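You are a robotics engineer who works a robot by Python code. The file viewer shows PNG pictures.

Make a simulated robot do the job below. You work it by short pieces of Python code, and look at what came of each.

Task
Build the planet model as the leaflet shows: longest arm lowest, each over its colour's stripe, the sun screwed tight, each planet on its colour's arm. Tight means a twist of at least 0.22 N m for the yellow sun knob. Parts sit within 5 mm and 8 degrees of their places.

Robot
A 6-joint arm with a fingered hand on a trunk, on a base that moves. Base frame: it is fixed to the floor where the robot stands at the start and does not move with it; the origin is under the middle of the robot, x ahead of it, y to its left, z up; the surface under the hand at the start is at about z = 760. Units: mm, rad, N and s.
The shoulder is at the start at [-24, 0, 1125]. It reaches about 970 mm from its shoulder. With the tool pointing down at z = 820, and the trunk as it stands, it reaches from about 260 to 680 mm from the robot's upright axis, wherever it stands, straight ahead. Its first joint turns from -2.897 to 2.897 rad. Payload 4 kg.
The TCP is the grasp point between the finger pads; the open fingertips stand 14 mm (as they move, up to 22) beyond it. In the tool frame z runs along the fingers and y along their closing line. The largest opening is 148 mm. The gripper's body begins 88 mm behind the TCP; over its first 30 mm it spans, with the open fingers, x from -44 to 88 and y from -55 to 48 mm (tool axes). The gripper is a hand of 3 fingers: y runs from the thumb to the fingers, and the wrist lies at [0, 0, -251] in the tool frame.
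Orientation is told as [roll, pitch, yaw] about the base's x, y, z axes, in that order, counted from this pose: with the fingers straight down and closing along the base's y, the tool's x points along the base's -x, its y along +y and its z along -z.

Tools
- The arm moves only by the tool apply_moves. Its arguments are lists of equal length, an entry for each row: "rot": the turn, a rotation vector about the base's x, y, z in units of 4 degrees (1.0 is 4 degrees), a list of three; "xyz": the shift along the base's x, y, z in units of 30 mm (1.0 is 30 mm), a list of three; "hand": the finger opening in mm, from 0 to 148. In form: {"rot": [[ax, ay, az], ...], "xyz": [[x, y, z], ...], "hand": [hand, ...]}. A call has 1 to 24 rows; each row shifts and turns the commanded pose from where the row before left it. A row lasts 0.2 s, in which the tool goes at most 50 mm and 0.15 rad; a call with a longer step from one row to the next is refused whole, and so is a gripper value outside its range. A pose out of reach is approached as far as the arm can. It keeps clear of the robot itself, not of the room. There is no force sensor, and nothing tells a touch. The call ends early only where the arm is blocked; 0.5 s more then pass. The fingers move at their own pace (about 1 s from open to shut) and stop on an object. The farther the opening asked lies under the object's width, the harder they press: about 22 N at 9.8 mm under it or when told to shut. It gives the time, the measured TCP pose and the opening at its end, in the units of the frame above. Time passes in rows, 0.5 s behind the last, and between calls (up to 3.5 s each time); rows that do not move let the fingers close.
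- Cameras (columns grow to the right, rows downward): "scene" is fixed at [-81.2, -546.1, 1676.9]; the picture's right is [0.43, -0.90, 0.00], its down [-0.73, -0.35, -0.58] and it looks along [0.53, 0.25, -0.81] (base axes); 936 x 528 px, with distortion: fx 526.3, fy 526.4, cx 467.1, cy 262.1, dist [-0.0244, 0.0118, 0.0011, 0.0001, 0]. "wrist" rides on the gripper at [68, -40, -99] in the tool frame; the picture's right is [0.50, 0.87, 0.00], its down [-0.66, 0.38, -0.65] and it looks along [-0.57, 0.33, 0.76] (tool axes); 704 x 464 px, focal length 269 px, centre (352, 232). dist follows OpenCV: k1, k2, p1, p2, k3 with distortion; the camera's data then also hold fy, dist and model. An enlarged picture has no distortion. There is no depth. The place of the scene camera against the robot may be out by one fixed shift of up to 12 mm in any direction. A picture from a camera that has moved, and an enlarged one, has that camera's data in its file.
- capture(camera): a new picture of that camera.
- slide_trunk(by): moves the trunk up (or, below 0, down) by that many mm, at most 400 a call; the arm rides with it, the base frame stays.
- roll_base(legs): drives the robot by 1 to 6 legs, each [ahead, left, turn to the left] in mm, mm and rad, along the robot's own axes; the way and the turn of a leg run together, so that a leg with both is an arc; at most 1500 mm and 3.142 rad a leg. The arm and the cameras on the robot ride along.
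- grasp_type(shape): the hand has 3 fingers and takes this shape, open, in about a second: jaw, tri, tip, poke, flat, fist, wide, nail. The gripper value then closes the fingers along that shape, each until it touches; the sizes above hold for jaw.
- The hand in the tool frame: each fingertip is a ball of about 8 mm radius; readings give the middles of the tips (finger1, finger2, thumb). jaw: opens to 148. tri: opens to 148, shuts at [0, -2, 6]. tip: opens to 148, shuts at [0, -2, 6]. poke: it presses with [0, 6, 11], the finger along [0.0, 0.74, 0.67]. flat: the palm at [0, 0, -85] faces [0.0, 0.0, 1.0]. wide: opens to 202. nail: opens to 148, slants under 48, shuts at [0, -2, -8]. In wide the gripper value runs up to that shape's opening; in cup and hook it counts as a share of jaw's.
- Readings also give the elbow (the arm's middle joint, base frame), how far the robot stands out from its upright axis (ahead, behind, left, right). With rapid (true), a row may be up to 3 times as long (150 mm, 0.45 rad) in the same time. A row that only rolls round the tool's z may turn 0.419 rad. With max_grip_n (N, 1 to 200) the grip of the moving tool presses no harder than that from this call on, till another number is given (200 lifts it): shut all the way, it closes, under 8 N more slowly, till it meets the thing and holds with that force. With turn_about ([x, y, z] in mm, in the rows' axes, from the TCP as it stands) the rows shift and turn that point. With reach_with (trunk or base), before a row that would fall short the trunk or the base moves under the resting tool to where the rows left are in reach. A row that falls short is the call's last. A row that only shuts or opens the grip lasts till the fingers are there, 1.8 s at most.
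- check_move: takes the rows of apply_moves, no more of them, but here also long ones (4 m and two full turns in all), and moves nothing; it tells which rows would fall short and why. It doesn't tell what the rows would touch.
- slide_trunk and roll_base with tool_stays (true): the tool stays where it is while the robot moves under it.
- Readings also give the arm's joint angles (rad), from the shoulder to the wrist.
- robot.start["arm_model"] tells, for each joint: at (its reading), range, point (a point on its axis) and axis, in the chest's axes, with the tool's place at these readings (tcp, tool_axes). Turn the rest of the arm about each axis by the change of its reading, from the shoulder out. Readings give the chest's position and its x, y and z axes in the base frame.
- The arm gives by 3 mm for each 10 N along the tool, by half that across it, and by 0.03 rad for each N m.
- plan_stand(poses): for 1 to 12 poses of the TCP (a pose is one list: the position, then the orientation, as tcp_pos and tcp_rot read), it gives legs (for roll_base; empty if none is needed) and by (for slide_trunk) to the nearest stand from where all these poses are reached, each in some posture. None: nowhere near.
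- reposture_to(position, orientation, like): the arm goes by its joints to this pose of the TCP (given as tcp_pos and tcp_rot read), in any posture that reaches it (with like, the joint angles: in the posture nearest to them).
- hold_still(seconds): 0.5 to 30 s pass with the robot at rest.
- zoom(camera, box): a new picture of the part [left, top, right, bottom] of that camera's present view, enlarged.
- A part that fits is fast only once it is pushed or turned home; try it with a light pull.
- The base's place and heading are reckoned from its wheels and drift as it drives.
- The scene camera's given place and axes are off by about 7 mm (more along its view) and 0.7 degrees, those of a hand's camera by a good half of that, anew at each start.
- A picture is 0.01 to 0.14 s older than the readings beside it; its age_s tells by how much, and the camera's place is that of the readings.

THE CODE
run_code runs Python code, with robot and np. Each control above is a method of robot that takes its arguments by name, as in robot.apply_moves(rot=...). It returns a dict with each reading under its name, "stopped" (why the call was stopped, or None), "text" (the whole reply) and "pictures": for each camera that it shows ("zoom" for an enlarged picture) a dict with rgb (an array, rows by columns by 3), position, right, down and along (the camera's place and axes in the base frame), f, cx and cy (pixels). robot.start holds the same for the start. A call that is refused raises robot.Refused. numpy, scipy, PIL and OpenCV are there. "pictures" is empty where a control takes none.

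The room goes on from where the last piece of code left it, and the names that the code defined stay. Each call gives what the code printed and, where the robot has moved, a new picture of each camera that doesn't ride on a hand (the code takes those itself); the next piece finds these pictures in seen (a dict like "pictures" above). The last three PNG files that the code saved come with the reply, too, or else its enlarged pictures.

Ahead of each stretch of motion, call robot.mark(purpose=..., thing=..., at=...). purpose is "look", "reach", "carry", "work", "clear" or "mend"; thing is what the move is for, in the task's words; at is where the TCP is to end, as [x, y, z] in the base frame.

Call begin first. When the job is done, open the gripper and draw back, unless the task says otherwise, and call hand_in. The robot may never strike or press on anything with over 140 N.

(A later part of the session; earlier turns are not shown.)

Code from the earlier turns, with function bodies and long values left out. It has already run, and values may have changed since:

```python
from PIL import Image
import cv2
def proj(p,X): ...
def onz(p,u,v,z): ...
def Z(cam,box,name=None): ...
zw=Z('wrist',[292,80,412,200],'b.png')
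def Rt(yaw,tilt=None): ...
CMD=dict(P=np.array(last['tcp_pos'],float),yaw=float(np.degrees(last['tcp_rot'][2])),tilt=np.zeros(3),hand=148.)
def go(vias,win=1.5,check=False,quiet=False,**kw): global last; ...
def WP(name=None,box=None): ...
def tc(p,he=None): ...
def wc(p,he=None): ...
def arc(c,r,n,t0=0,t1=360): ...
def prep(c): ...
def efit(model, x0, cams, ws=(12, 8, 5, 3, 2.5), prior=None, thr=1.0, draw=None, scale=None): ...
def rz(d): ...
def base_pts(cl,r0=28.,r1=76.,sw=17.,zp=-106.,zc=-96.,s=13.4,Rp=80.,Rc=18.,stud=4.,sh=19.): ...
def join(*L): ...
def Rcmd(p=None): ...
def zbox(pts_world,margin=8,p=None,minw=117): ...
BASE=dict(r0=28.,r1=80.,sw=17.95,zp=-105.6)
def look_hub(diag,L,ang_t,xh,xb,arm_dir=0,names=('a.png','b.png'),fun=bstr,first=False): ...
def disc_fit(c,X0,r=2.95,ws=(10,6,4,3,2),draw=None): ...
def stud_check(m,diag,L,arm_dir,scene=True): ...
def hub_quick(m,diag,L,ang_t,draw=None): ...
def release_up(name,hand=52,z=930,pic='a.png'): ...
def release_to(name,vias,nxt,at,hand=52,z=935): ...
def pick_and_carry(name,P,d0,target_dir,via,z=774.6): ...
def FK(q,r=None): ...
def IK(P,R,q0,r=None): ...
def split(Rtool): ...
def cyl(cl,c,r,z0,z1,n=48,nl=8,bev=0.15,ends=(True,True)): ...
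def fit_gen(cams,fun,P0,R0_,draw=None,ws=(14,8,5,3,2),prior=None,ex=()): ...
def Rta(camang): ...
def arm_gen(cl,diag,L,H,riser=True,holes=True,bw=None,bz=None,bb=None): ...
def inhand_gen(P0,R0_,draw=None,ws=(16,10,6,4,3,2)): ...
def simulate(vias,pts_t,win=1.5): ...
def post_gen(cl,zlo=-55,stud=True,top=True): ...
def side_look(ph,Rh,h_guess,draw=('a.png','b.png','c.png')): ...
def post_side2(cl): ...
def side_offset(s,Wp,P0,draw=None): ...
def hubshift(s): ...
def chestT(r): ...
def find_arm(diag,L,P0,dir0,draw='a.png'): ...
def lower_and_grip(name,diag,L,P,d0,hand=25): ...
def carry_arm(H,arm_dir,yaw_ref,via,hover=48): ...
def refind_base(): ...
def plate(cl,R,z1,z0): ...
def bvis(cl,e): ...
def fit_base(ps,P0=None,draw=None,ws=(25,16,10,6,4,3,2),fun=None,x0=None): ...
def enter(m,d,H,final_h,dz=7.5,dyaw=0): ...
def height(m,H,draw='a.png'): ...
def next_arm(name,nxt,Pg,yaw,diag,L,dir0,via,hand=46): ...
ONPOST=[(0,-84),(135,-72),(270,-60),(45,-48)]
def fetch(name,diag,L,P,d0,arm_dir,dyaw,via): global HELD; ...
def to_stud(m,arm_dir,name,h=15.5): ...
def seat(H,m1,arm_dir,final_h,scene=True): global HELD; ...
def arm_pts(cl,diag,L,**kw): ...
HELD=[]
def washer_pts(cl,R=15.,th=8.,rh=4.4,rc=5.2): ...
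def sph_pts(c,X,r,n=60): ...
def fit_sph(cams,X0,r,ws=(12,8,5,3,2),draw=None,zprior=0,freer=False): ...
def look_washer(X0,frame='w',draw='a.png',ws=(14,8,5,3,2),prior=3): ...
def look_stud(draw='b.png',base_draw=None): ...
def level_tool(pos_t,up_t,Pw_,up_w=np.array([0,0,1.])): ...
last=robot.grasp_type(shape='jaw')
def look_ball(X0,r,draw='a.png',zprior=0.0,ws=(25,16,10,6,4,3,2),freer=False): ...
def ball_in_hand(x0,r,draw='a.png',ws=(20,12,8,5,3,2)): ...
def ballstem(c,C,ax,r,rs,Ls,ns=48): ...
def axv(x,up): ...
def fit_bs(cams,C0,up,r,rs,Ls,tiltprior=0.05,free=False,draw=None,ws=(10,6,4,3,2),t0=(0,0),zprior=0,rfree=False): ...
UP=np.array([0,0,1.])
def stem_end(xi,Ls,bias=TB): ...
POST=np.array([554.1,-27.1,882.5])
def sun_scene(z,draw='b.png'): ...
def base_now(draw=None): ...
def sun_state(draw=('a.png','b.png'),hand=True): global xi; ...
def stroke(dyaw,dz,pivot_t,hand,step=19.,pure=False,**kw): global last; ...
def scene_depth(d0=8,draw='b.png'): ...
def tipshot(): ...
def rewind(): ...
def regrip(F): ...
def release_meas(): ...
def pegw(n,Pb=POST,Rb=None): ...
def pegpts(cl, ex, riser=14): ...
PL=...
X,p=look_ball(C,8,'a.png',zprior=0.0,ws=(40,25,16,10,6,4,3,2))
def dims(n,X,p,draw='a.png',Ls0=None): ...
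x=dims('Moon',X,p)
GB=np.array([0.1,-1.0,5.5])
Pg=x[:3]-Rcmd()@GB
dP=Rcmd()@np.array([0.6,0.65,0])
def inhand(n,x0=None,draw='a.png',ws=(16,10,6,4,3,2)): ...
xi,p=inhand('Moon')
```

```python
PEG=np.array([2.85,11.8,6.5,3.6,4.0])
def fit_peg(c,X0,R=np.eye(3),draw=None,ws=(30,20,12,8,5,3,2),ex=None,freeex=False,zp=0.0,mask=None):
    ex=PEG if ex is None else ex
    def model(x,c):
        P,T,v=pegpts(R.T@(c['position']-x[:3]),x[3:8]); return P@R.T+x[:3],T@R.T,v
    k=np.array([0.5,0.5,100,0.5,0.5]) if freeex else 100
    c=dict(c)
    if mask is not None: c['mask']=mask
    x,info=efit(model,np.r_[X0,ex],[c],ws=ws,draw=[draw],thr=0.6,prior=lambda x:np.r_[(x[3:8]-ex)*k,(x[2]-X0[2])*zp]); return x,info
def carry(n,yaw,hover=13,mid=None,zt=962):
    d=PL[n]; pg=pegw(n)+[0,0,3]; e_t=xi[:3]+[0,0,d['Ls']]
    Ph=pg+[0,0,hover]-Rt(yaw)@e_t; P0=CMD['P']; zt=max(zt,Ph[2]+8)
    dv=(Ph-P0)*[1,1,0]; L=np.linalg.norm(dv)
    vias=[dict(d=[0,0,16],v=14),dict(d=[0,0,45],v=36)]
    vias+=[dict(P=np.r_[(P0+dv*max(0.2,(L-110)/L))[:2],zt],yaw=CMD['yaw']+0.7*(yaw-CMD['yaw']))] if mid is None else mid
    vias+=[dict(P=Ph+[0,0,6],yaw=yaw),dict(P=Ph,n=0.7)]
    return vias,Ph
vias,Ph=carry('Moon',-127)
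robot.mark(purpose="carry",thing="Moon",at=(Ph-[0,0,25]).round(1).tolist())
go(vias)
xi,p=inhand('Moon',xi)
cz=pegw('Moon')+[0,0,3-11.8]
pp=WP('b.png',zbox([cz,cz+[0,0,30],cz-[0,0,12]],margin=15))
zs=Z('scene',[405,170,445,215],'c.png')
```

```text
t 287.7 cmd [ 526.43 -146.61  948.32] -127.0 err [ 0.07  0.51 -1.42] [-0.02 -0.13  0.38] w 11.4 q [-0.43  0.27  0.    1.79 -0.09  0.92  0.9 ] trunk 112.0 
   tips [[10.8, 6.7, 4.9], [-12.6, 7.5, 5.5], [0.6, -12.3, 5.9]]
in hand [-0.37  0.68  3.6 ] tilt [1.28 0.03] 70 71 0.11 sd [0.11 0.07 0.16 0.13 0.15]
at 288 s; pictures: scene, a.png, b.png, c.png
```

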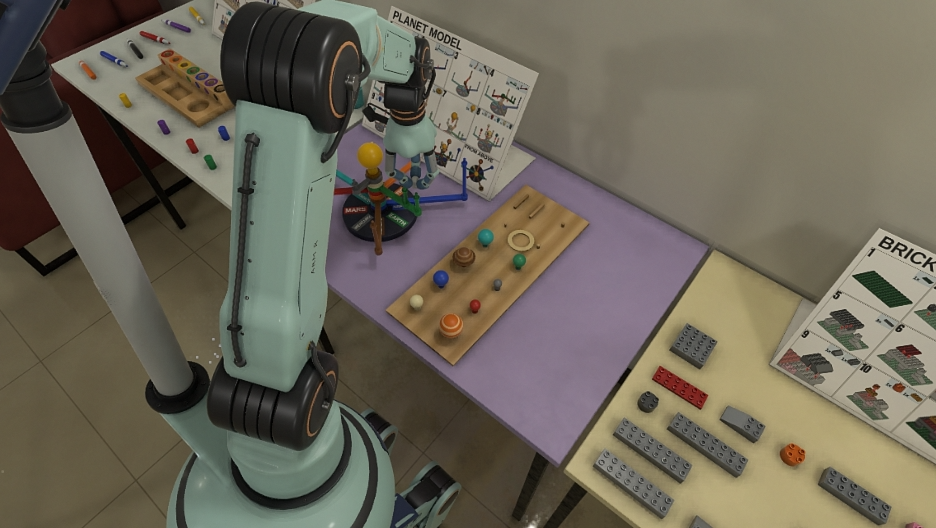

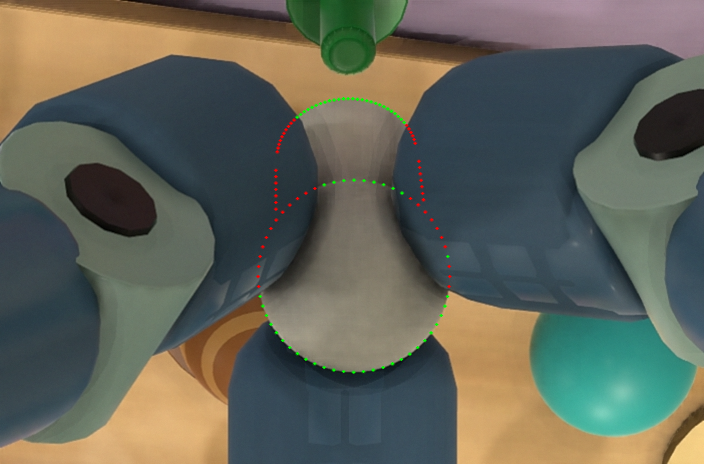

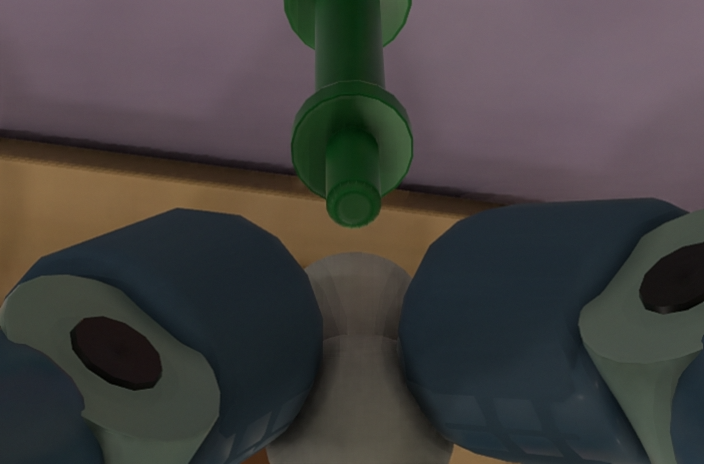

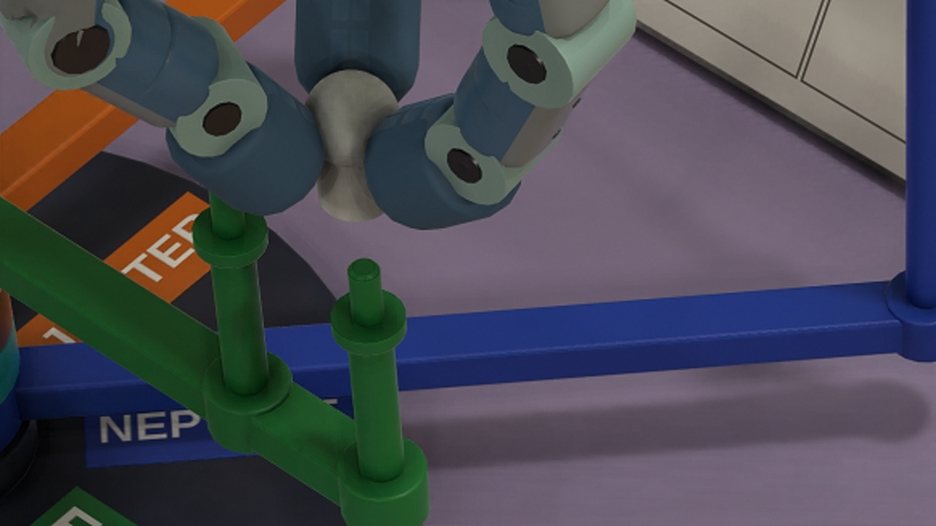

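```python
xp,info=fit_peg(wc(pp),cz,draw='a.png',freeex=True); print(xp,info)
Pb,Rb,p1=base_now('b.png'); print('peg by base',pegw('Moon',Pb,Rb))
e_t,a_t=stem_end(xi,PL['Moon']['Ls'],bias=np.zeros(2)); E=CMD['P']+Rcmd()@e_t
print('stem end',E,'axis',Rcmd()@a_t,'rel to collar',E-xp[:3])
# scene
c=dict(zs); X=onz(c,368,313,905.)
xs,info=fit_peg(c,X,ex=xp[3:8],zp=100,ws=(12,8,5,3,2)); print('scene peg',xs[:3],info['inl'],info['n'])
rel=E-xp[:3]; axw=Rcmd()@a_t; d=PL['Moon']
def model(x,c): return ballstem(c,xs[:3]+np.r_[x[:2],rel[2]]+axw*d['Ls'],axw,d['r'],d['rs'],d['Ls'])
xr,info=efit(model,rel[:2],[c],ws=(12,8,5,3,2),draw=['c.png']); print('scene rel',xr,info)
```

```text
[ 526.84 -146.06  898.33    2.68   12.05    6.5    -0.42    3.93] {'n': 91, 'inl': 75, 'med': 0.30239158157001533, 'sd': array([0.04, 0.46, 0.78, 0.02, 0.1 , 0.  , 0.2 , 0.04])}
Traceback (most recent call last):
  File "code72", line 16, in fit_base
    x,info=efit(m,np.r_[POST if P0 is None else P0,0,0,0] if x0 is None else x0,[wc(p) for p in ps],draw=draw,ws=ws,prior=lambda x:np.r_[x[3:5]*3,x[5]*0.5,(x[2]-POST[2])*0.3])
           ~~~~^^^^^^^^^^^^^^^^^^^^^^^^^^^^^^^^^^^^^^^^^^^^^^^^^^^^^^^^^^^^^^^^^^^^^^^^^^^^^^^^^^^^^^^^^^^^^^^^^^^^^^^^^^^^^^^^^^^^^^^^^^^^^^^^^^^^^^^^^^^^^^^^^^^^^^^^^^^^^^^^
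  File "code29", line 34, in efit
    P,T,vis=model(x,c); a=proj(c,P); t=proj(c,P+0.1*T)-a; t/=np.linalg.norm(t,axis=1)[:,None]+1e-12; n=np.c_[-t[:,1],t[:,0]]
            ~~~~~^^^^^
  File "code29", line 76, in model
    P,T,v=ptsfun(cl,x[6:]); return P@R.T+x[:3],T@R.T,v
          ~~~~~~^^^^^^^^^^
  File "code72", line 7, in bvis
    P,T,v=join(base_pts(cl,**BASE),plate(cl,PL[0],-106.2,PL[1]))
                                            ~~^^^
KeyError: 0
at 288 s; pictures: a.png
```

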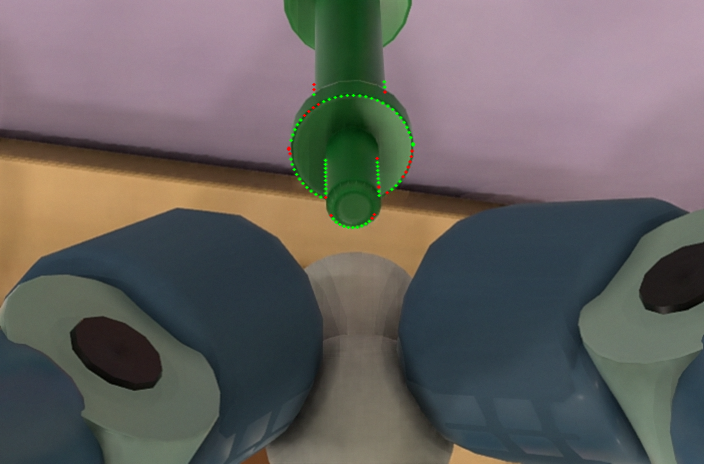

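```python
PLATE=[86.,-121.]
def bvis(cl,e):
    P,T,v=join(base_pts(cl,**BASE),plate(cl,PLATE[0] if len(e)==0 else e[0],-106.2,PLATE[1] if len(e)==0 else e[1]))
    for a,z in ONPOST+HELD:
        for zz in (z-2,z-11):
            if cl[2]<zz+5: continue
            q=(P+(cl-P)*((zz-P[:,2])/(cl[2]-P[:,2]))[:,None])@rz(a)
            v=v&~(((q[:,0]>0)&(abs(q[:,1])<8))|(np.linalg.norm(q[:,:2],axis=1)<20))
    return P,T,v
P_,R_,x,info=fit_gen([dict(zw)],lambda cl,e:join(base_pts(cl,**BASE),plate(cl,e[0],-106.2,e[1])),[552,-24,877],rz(-57.8),ex=[85,-121],ws=(8,5,3,2)); print(x,info['inl'],info['n'])
PLATE=x[6:].copy()
print(fit_base([p1],x0=np.r_[POST,0,0,0],ws=(10,8,6,4,3,2))[2:])
xp,info=fit_peg(wc(pp),cz+[0,0.5,-1],draw='a.png',freeex=False,ws=(8,5,3,2)); print(xp,info)
xp,info=fit_peg(wc(pp),xp[:3],draw='a.png',freeex=True,ws=(4,3,2)); print(xp,info)
Image.fromarray(np.clip(cv2.resize(pp['rgb'][60:250,230:480],None,fx=3,fy=3,interpolation=cv2.INTER_CUBIC)*2.,0,255).astype(np.uint8)).save('c.png')
Pb,Rb,p1=base_now('b.png'); print('peg by base',pegw('Moon',Pb,Rb))
```

```text
[ 553.42  -23.28  877.57   -0.1     0.77    0.04   84.46 -124.13] 308 310
(array([553.41, -26.94, 885.96,   0.27,   0.39,  -0.63]), {'n': 158, 'inl': 153, 'med': 0.2308113123733692, 'sd': array([0.3 , 0.19, 0.11, 0.09, 0.16, 0.03])})
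[ 526.69 -148.93  896.5     2.85   11.8     6.5     3.6     4.  ] {'n': 67, 'inl': 55, 'med': 0.29220216500568985, 'sd': array([0.02, 0.23, 0.47, 0.01, 0.  , 0.01, 0.  , 0.  ])}
[ 526.74 -148.38  897.36    2.78   12.03    6.5     3.31    3.97] {'n': 68, 'inl': 56, 'med': 0.251447901622375, 'sd': array([0.03, 0.39, 0.66, 0.03, 0.19, 0.  , 0.21, 0.04])}
base [554.47 -28.08 885.3   -0.04   0.05  -0.17] 47 47
peg by base [ 526.66 -147.87  913.92]
at 288 s; pictures: a.png, c.png, b.png
```

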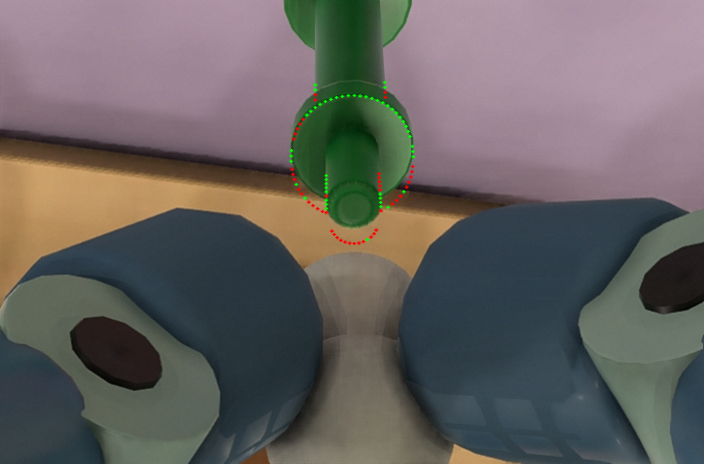

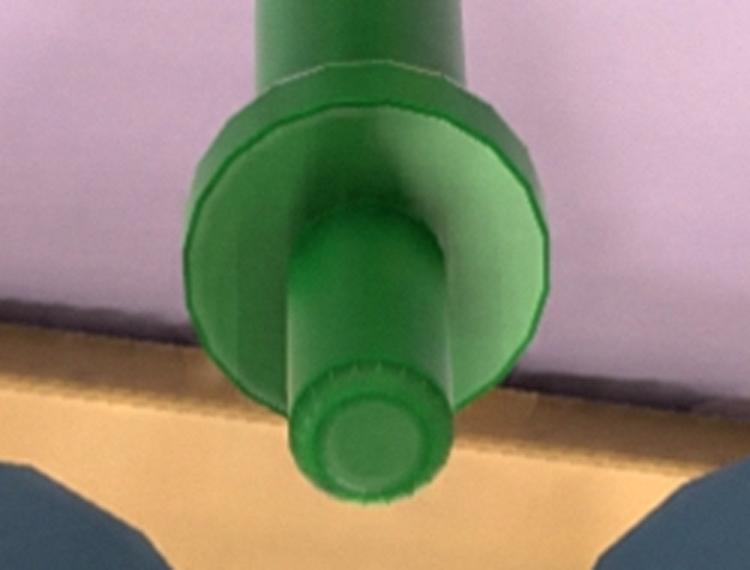

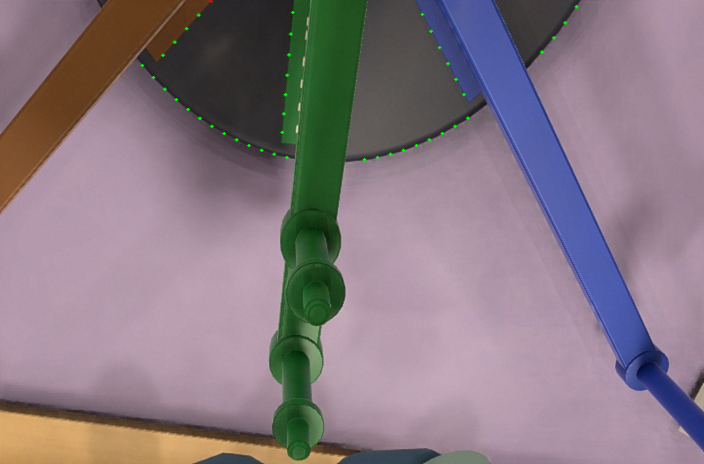

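```python
def pegpts(cl,ex,riser=14):
    rp,hp,rc,tcc,rr=ex
    A=cyl(cl,(0,0),rp,0.5,hp-0.9,32,10,bev=0.0,ends=(False,False))
    a=arc([0,0,hp-0.55],rp-0.2,40); rad=a[0]*[1,1,0]/rp; sd=((cl-a[0])*rad).sum(1)/np.linalg.norm(cl); A2=(a[0],a[1],sd<-0.12)
    def hid(P,r,z0,z1):
        d=cl-P; out=np.zeros(len(P),bool)
        for z in np.linspace(z0,z1,14):
            t=(z-P[:,2])/d[:,2]; Q=P+d*t[:,None]; out|=(t>0)&(np.hypot(Q[:,0],Q[:,1])<r)
        return out
    a=arc([0,0,0],rc-0.06,64); T=(a[0],a[1],~hid(a[0],rp+0.4,0.01,hp))
    a=arc([0,0,-tcc],rc-0.06,48); rad=a[0]*[1,1,0]/rc; sd=((cl-a[0])*rad).sum(1)/np.linalg.norm(cl); B=(a[0],a[1],sd>0.15)
    C=cyl(cl,(0,0),rr,-tcc-riser-4,-tcc-2,8,10,ends=(False,False)); C=(C[0],C[1],C[2]&~hid(C[0],rc+0.4,-tcc,0))
    return join(A,A2,T,B,C)
def find_peg(c,X0,draw=None,span=4,mask=None,R=np.eye(3),zp=0.0,step=1.0):
    # coarse search on edge strength, then refine
    lab=prep(c); g=np.stack([np.stack(np.gradient(cv2.GaussianBlur(lab[...,k].astype(np.float32),(0,0),1.5)),-1) for k in range(3)],-1)
    P,T,v=pegpts(R.T@(c['position']-X0),PEG); P=P[v]@R.T+X0; T=T[v]@R.T; a=proj(c,P); t=proj(c,P+0.1*T)-a; t/=np.linalg.norm(t,axis=1)[:,None]; n=np.c_[t[:,0],-t[:,1]]
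    L=np.linalg.norm(X0-c['position']); s=c['f']/L; H_,W_=lab.shape[:2]; best=(-1,)
    for du in np.arange(-span*s,span*s,2):
        for dv in np.arange(-span*s,span*s,2):
            i=np.clip((a[:,1]+dv).astype(int),0,H_-1); j=np.clip((a[:,0]+du).astype(int),0,W_-1)
            e=np.linalg.norm(np.einsum('nak,na->nk',g[i,j],n),axis=1); 
            if mask is not None: e=e*~mask[i,j]
            sc=np.sqrt(np.minimum(e,4)).sum()
            if sc>best[0]: best=(sc,du,dv)
    u0=proj(c,X0)[0]; X1=onz(c,u0[0]+best[1],u0[1]+best[2],X0[2])
    return fit_peg(c,X1,R=R,draw=draw,ws=(4,3,2,2),mask=mask,zp=zp)
PEG=np.array([2.78,12,6.5,3.2,4.0])
xp,info=find_peg(wc(pp),cz,'a.png'); print(xp,info)
xp,info=fit_peg(wc(pp),xp[:3],draw='a.png',freeex=True,ws=(3,2,2)); print(xp,info)
c=dict(zs); X=onz(c,368,313,905.)
xs,info=find_peg(c,X,'b.png',zp=100); xs,info=fit_peg(c,xs[:3],draw='b.png',freeex=True,ws=(3,2,2),zp=100); print(xs,info)
```

```text
[ 526.67 -148.17  894.59    2.78   12.      6.5     3.2     4.  ] {'n': 116, 'inl': 95, 'med': 0.32201651866135483, 'sd': array([0.02, 0.13, 0.24, 0.01, 0.  , 0.01, 0.  , 0.  ])}
[ 526.64 -148.13  894.54    2.74   12.16    6.5     3.03    4.09] {'n': 109, 'inl': 99, 'med': 0.2272502358340275, 'sd': array([0.02, 0.17, 0.33, 0.02, 0.07, 0.  , 0.08, 0.03])}
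[ 521.22 -149.97  905.      2.75   11.84    6.45    2.82    3.87] {'n': 127, 'inl': 119, 'med': 0.2756858567245467, 'sd': array([0.03, 0.02, 0.01, 0.03, 0.07, 0.02, 0.08, 0.04])}
at 288 s; pictures: a.png, b.png
```

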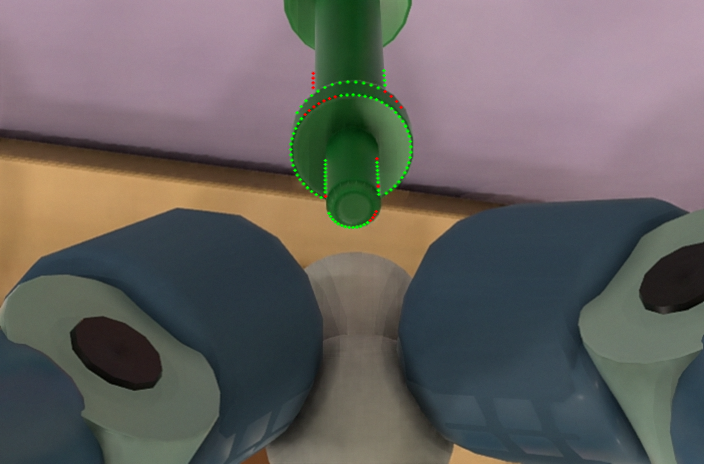

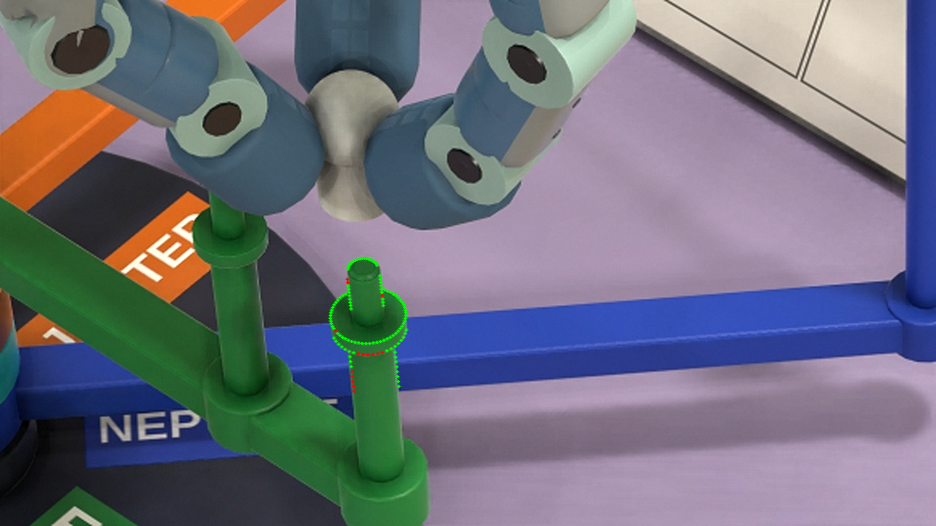

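```python
PEG=np.array([2.75,12,6.5,3.0,4.0])
xp,info=fit_peg(wc(pp),xp[:3],ws=(3,2,2)); print(xp[:3])
xs,info=fit_peg(c,xs[:3],ws=(3,2,2),zp=100); print(xs[:3])
e_t,a_t=stem_end(xi,PL['Moon']['Ls'],bias=np.zeros(2)); E=CMD['P']+Rcmd()@e_t; axw=Rcmd()@a_t
rel=E-xp[:3]; print('stem end',E,'axis',axw,'rel to collar (wrist only)',rel)
d=PL['Moon']
def model(x,c): return ballstem(c,xs[:3]+np.r_[x[:2],rel[2]]+axw*d['Ls'],axw,d['r'],d['rs'],d['Ls'])
xr,info=efit(model,rel[:2],[c],ws=(16,12,8,5,3,2),draw=['c.png']); print('scene rel',xr,info)
# joint: slide the peg along the wrist ray
rw=xp[:3]-wc(pp)['position']; rw/=np.linalg.norm(rw); rs_=xs[:3]+np.r_[xr,rel[2]]-c['position']; rs_/=np.linalg.norm(rs_)
A=np.c_[-rw,-rs_]; t=np.linalg.lstsq(A,np.r_[xr,rel[2]]-rel,rcond=None)[0]; print('t',t,'wrist',rel-rw*t[0],'scene',np.r_[xr,rel[2]]+rs_*t[1])
```

```text
[ 526.67 -147.91  895.03]
[ 521.19 -149.97  905.  ]
stem end [ 526.44 -147.07  927.23] axis [ 0.02 -0.01  1.  ] rel to collar (wrist only) [-0.23  0.84 32.2 ]
scene rel [-2.   -1.91] {'n': 76, 'inl': 61, 'med': 0.29876813990283413, 'sd': array([0.02, 0.03])}
t [-2.78  3.29] wrist [-0.34 -0.45 29.75] scene [-0.08 -0.66 29.85]
at 288 s; pictures: c.png
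```

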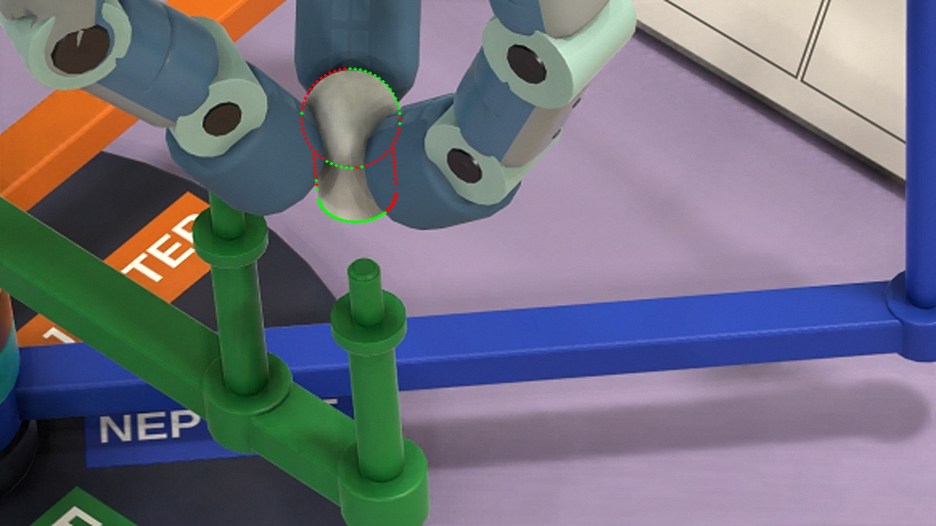

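```python
def ballmask(c,C,ax,r,rs,Ls,grow=3):
    m=np.zeros(c['rgb'].shape[:2],np.uint8)
    cv2.fillConvexPoly(m,cv2.convexHull(proj(c,sph_pts(c,C,r)[0]).astype(np.int32)),1)
    P=np.vstack([arc(C-ax*Ls,rs,32)[0],arc(C,rs,32)[0]]); cv2.fillConvexPoly(m,cv2.convexHull(proj(c,P).astype(np.int32)),1)
    return cv2.dilate(m,np.ones((2*grow+1,2*grow+1),np.uint8))>0
def measure(n,rel0,draw=('a.png','b.png','c.png'),scene=True,span=2.5,fitin=True):
    global xi
    d=PL[n]
    if fitin: xi,p=inhand(n,xi,draw[0])
    e_t,a_t=stem_end(xi,d['Ls'],bias=np.zeros(2)); E=CMD['P']+Rcmd()@e_t; axw=Rcmd()@a_t; Cb=E+axw*d['Ls']
    X0=E-rel0; pp=WP(None,zbox([X0,X0+[0,0,14],X0-[0,0,14]],margin=15)); c=wc(pp)
    xp,info=find_peg(c,X0,draw[1],span=span,mask=ballmask(c,Cb,axw,d['r'],d['rs'],d['Ls']),zp=0.0)
    relw=E-xp[:3]; rw=xp[:3]-c['position']; rw/=np.linalg.norm(rw)
    print('wrist only rel',relw,info['inl'],info['n'],'collar',xp[:3],'axis deg',np.degrees(axw[:2]))
    out=dict(relw=relw,rw=rw,axw=axw,e_t=e_t,a_t=a_t,E=E,pp=pp,xp=xp[:3])
    out['relz']=relw-rw*(relw[2]-rel0[2])/rw[2]; print('  with the expected height',out['relz'])
    if scene:
        c=dict(Z('scene',d['box'])); S=d['S']; r0=out['relz']
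        def model(x,c): return ballstem(c,S+np.r_[x[:2],r0[2]]+axw*d['Ls'],axw,d['r'],d['rs'],d['Ls'])
        xr,info=efit(model,r0[:2],[c],ws=(12,8,5,3,2),draw=[draw[2]]); rs0=np.r_[xr,r0[2]]
        rs_=S+rs0-c['position']; rs_/=np.linalg.norm(rs_)
        t=np.linalg.lstsq(np.c_[-rw,-rs_],rs0-relw,rcond=None)[0]; a=relw-rw*t[0]; b=rs0+rs_*t[1]
        out['rel']=0.6*a+0.4*b; out['zs']=c; print('  scene',rs0,info['inl'],info['n'],'| joint',a,b,'t',t)
    return out
PL['Moon'].update(S=xs[:3].copy(),box=[405,170,445,215])
rel=np.array([-0.22,-0.55,29.8])
tgt=E-rel+[0,0,14]
v=level_tool(e_t,a_t,tgt); print(v)
go([dict(**v,n=2)],win=0.8)
m=measure('Moon',np.array([0,0,14.]))
```

```text
{'P': array([ 526.28, -145.77,  932.51]), 'tilt': array([-0.8, -1. ,  0. ])}
t 288.7 cmd [ 526.28 -145.77  932.51] -127.0 err [ 0.92  0.17 -3.41] [-0.05 -0.22  0.43] w 11.4 q [-0.44  0.28  0.    1.83 -0.13  0.86  0.93] trunk 112.0 
   tips [[10.8, 6.7, 4.9], [-12.6, 7.5, 5.5], [0.6, -12.3, 5.9]]
in hand [-0.48  0.76  3.73] tilt [1.46 0.34] 68 69 0.1 sd [0.22 0.14 0.3  0.2  0.3 ]
wrist only rel [ 0.21  1.54 16.61] 65 76 collar [ 526.46 -148.08  894.7 ] axis deg [-0.04 -0.36]
  with the expected height [ 0.11 -0.04 14.  ]
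  scene [ 0.15 -0.1  14.  ] 66 75 | joint [ 0.11 -0.06 13.97] [ 0.15 -0.09 13.99] t [-3.08  0.01]
at 289 s; pictures: scene, a.png, b.png, c.png
```

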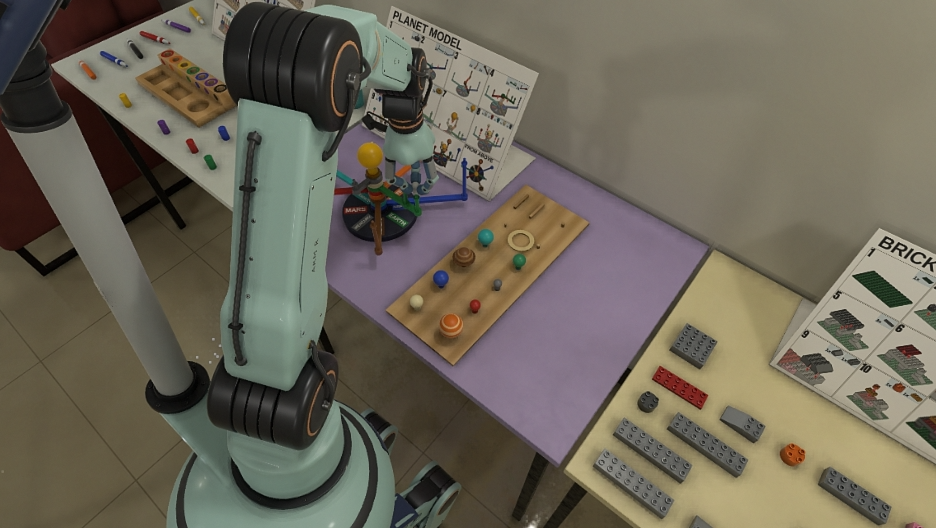

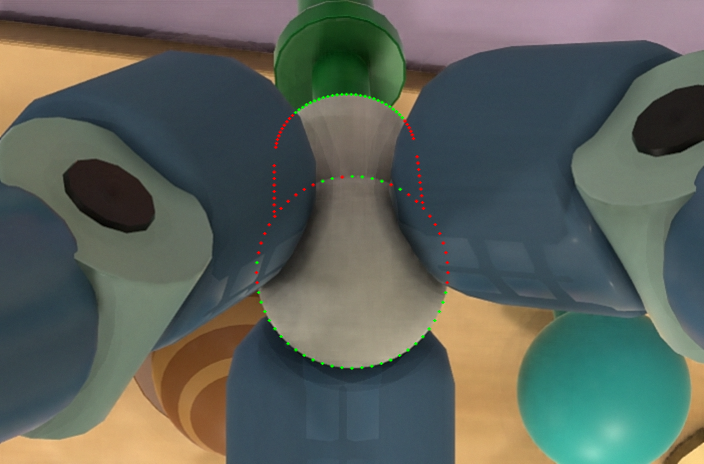

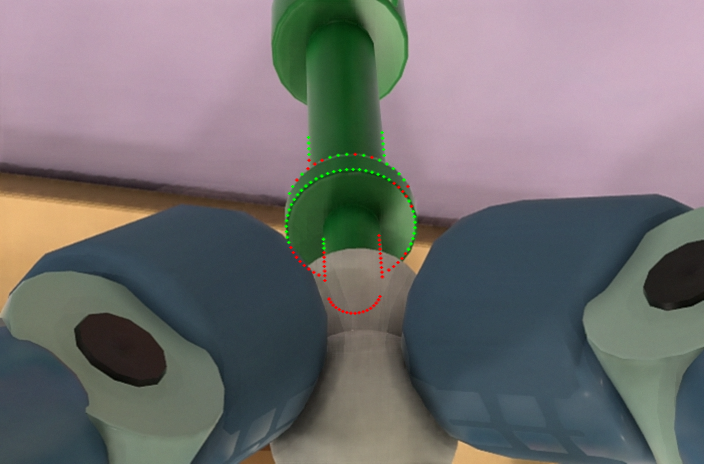

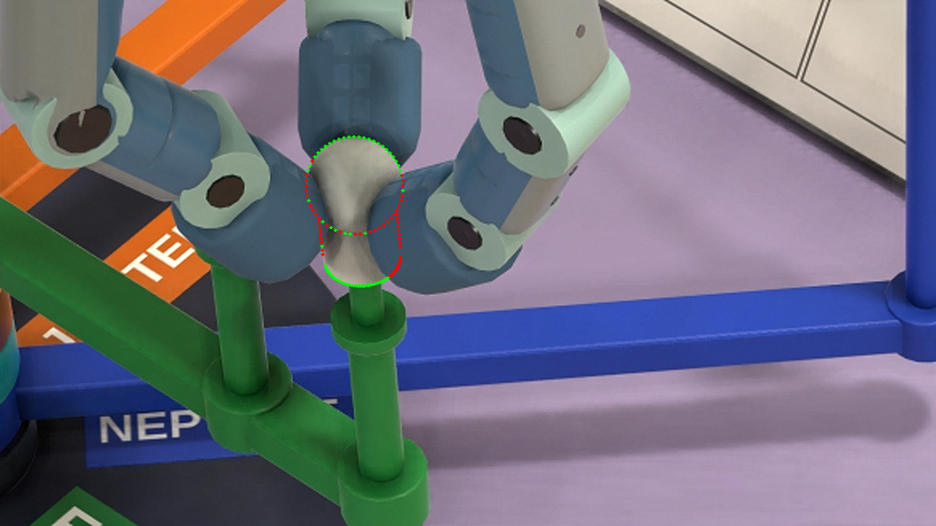

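```python
def scene_gap(n,g0,draw='c.png',axw=UP):
    d=PL[n]; c=dict(Z('scene',d['box'])); S=d['S']; az=(S-c['position'])*[1,1,0]; az/=np.linalg.norm(az); sd=np.cross(UP,az)
    def model(x,c): return ballstem(c,S+UP*x[0]+sd*x[1]+axw*d['Ls'],axw,d['r'],d['rs'],d['Ls'])
    x,info=efit(model,[g0,0],[c],ws=(12,8,5,3,2),draw=[draw]); print('scene gap',x.round(2),info['inl'],info['n']); return x[0]
robot.mark(purpose="carry",thing="Moon",at=(CMD['P']-[0,0,14]).round(1).tolist())
go([dict(d=[-0.12,0.07,-4],v=3),dict(d=[0,0,-10],v=5)],win=0.6)
xi2,p=inhand('Moon',xi,'a.png')
g=scene_gap('Moon',1.0)
Z('scene',[410,183,428,200],'b.png');
```

```text
t 289.8 cmd [ 526.16 -145.7   918.51] -127.0 err [ 0.04  1.4  -2.91] [-0.05 -0.22  0.49] w 11.5 q [-0.44  0.3   0.    1.84 -0.13  0.82  0.93] trunk 112.0 
   tips [[11.5, 6.3, 4.6], [-12.6, 7.5, 5.5], [0.6, -12.3, 5.9]]
in hand [-0.52  0.73  3.65] tilt [1.52 0.65] 69 71 0.09 sd [0.14 0.09 0.19 0.15 0.19]
scene gap [-0.69  0.09] 70 74
at 290 s; pictures: scene, a.png, c.png, b.png
```

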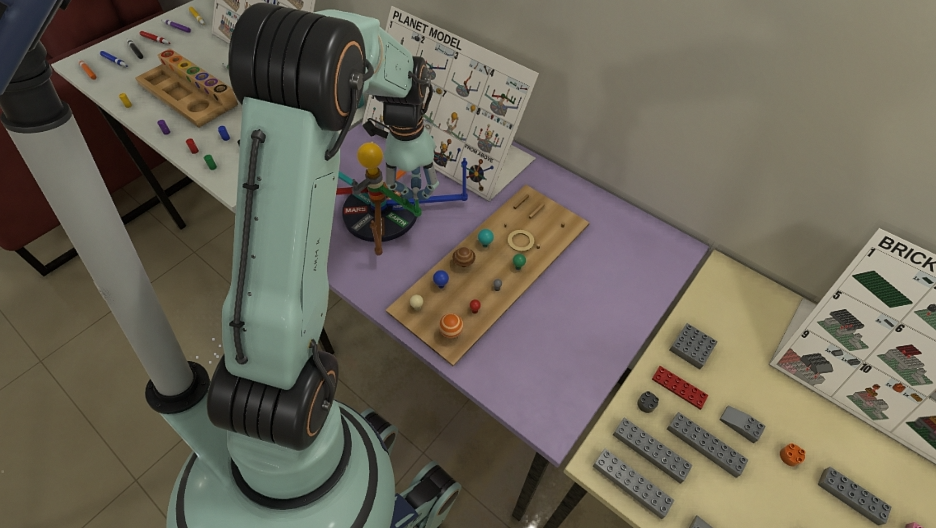

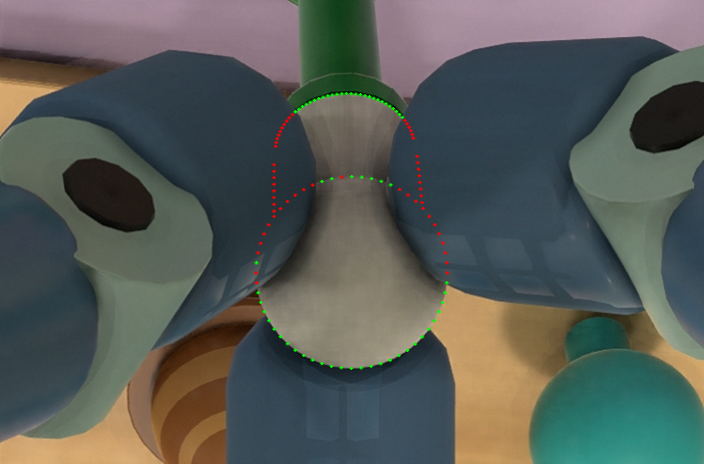

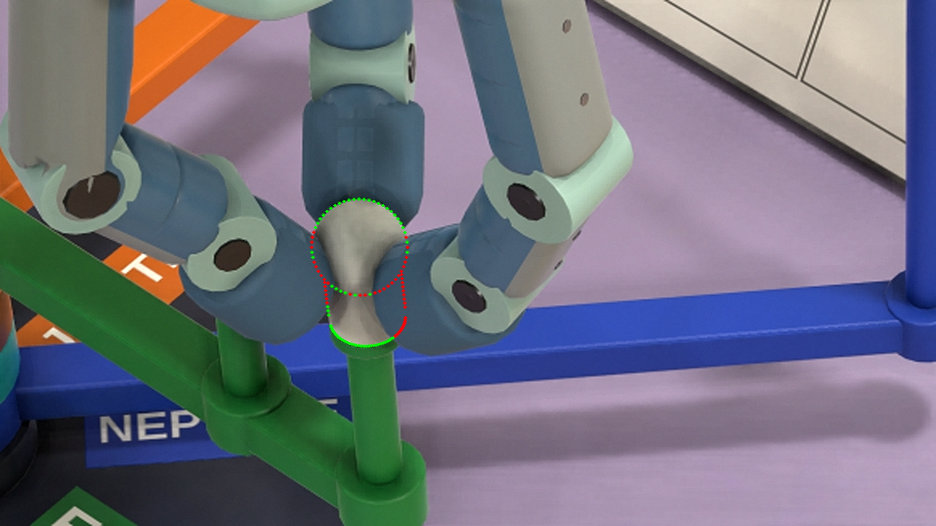

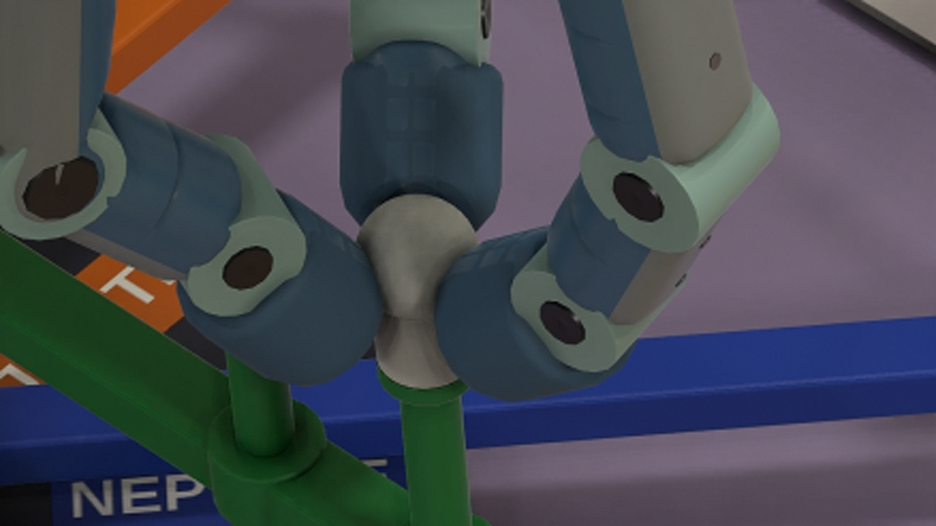

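```python
robot.mark(purpose="work",thing="Moon",at=(CMD['P']-[0,0,2.5]).round(1).tolist())
z0=CMD['P'][2]
p0=WP(None,[293,150,410,227])
go([dict(d=[0,0,-2.5],n=2)],win=0.4)
xi2,p=inhand('Moon',xi,None)
p1=WP(None,[293,150,410,227])
Image.fromarray(np.clip(np.vstack([p0['rgb'][60:290],p1['rgb'][60:290]])*1.6,0,255).astype(np.uint8)).save('a.png')
g=scene_gap('Moon',-0.7)
Z('scene',[340,150,420,200],'b.png');
```

```text
t 290.6 cmd [ 526.16 -145.7   916.01] -127.0 err [-0.66  0.1   0.09] [-0.05 -0.22  0.61] w 11.8 q [-0.44  0.31  0.    1.84 -0.13  0.82  0.93] trunk 112.0 
   tips [[11.5, 6.3, 4.6], [-12.6, 7.5, 5.5], [-0.1, -11.6, 5.1]]
in hand [-0.66  0.78  3.18] tilt [1.71 0.5 ] 69 69 0.12 sd [0.13 0.08 0.18 0.15 0.18]
scene gap [-0.7  -0.25] 63 79
at 291 s; pictures: scene, a.png, c.png, b.png
```

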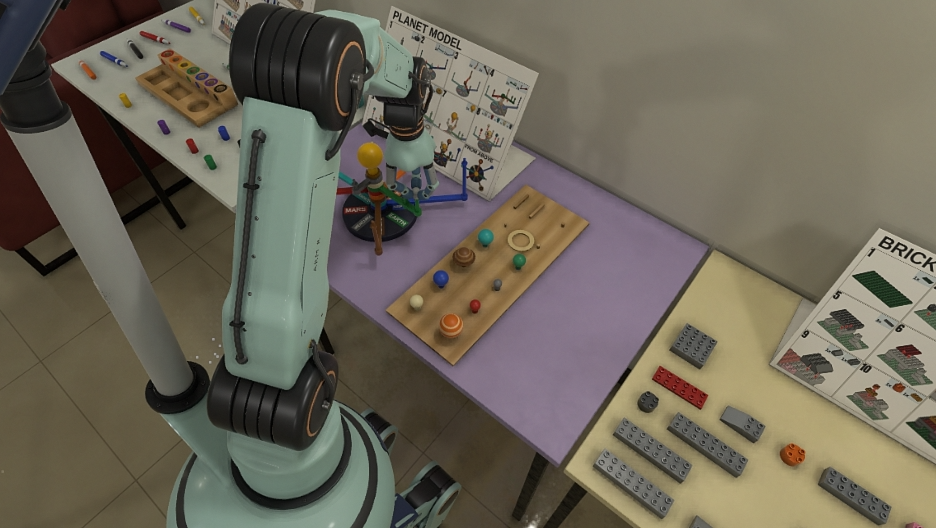

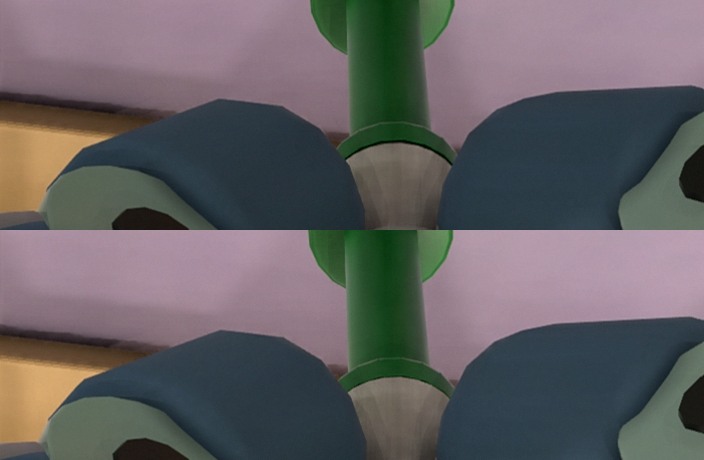

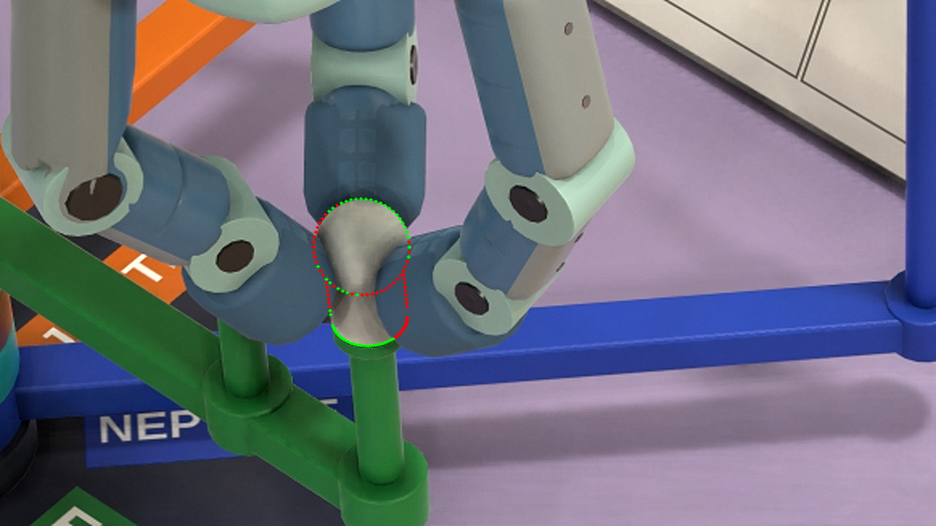

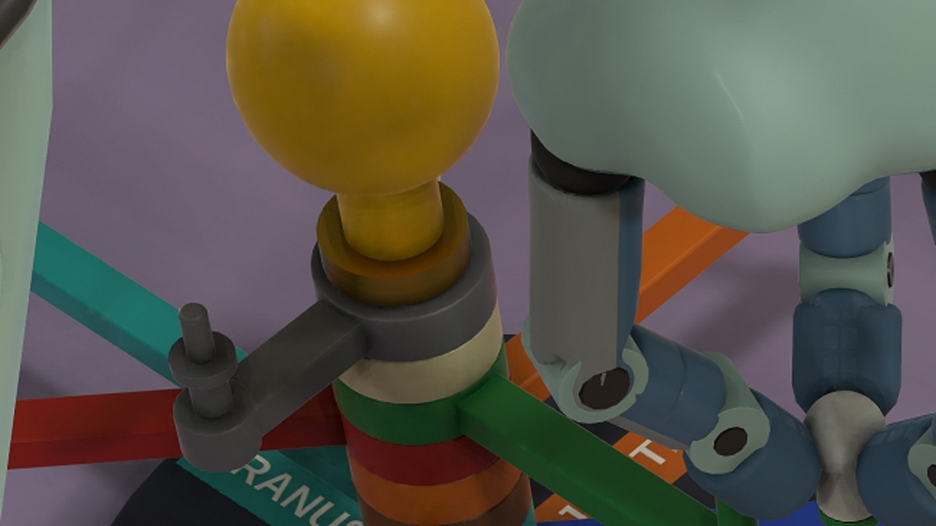

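```python
robot.mark(purpose="work",thing="Moon",at=(CMD['P']+[0,0,6]).round(1).tolist())
go([dict(d=[0,0,2.0],n=1.5),dict(n=0.5),dict(d=[0,0,4],n=2)],win=0.4,max_grip_n=1.5)
xi2,p=inhand('Moon',xi,'b.png')
p1=WP(None,[293,150,410,227])
Image.fromarray(np.clip(np.vstack([p0['rgb'][60:290],p1['rgb'][60:290]])*1.6,0,255).astype(np.uint8)).save('a.png')
g=scene_gap('Moon',0.5)
```

```text
t 292.0 cmd [ 526.16 -145.7   922.01] -127.0 err [ 0.34 -0.2  -2.11] [-0.05 -0.22  0.61] w 10.9 q [-0.44  0.3   0.    1.84 -0.13  0.83  0.93] trunk 112.0 
   tips [[12.1, 7.2, 5.5], [-13.2, 7.0, 6.0], [0.2, -12.6, 5.2]]
in hand [-8.09  6.17 16.01] tilt [11.51 17.6 ] 60 76 0.45 sd [0.17 0.12 0.26 0.28 0.35]
scene gap [ 2.25 -0.15] 76 85
at 292 s; pictures: scene, b.png, a.png, c.png
```

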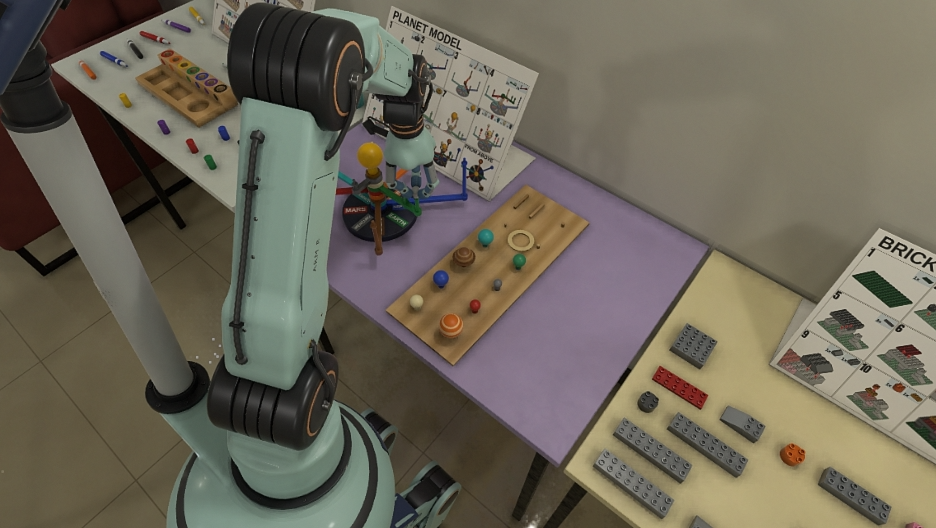

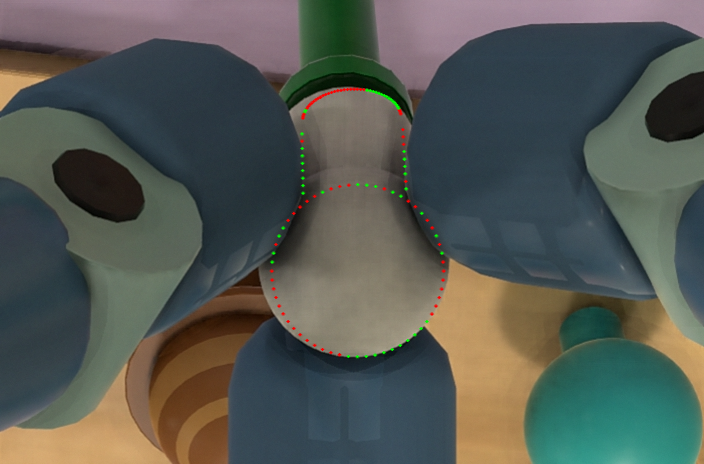

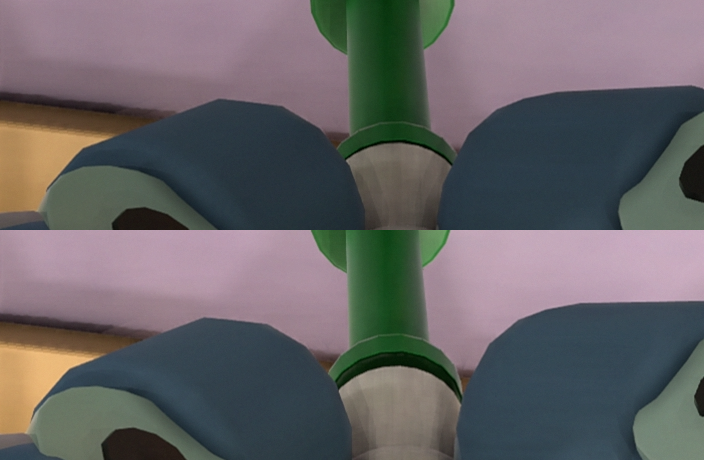

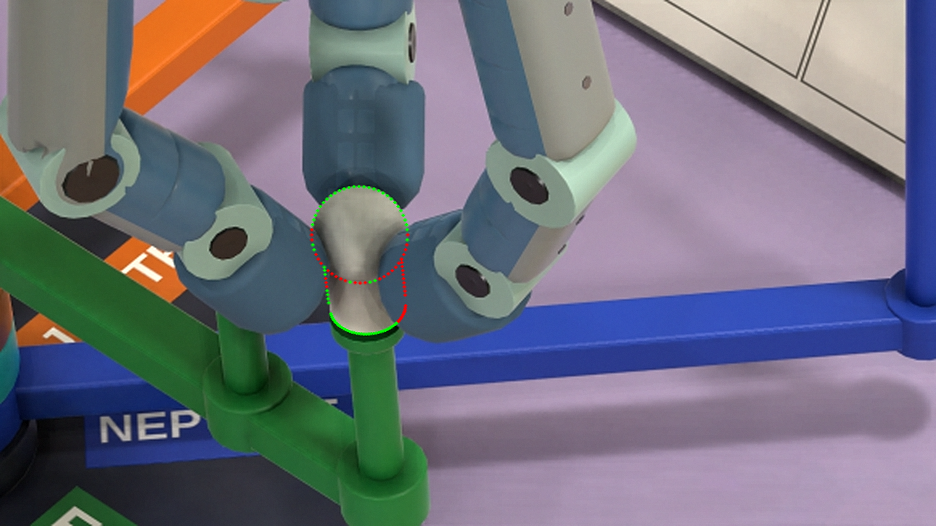

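```python
robot.mark(purpose="work",thing="Moon",at=[526.2,-145.7,912.5])
go([dict(n=1.5),dict(d=[0,0,11],v=7)],win=0.5,max_grip_n=20)
m=measure('Moon',np.array([0,0,13.5]))
```

```text
t 293.1 cmd [ 526.16 -145.7   933.01] -127.0 err [ 0.24 -0.   -2.71] [-0.05 -0.22  0.61] w 11.6 q [-0.44  0.28  0.    1.83 -0.13  0.86  0.92] trunk 112.0 
   tips [[11.0, 6.2, 4.8], [-12.3, 6.1, 5.3], [0.0, -10.4, 4.7]]
in hand [-0.06  1.16  2.69] tilt [ 1.13 -0.04] 66 69 0.13 sd [0.1  0.06 0.14 0.14 0.14]
wrist only rel [ 0.26  1.26 17.83] 76 88 collar [ 526.86 -147.79  895.02] axis deg [-0.08  0.15]
  with the expected height [ 0.11 -1.35 13.5 ]
  scene [ 2.27  0.3  13.5 ] 63 65 | joint [ 0.17 -0.31 15.22] [ 0.72 -0.72 15.45] t [-3.05 -2.69]
at 293 s; pictures: scene, a.png, b.png, c.png
```

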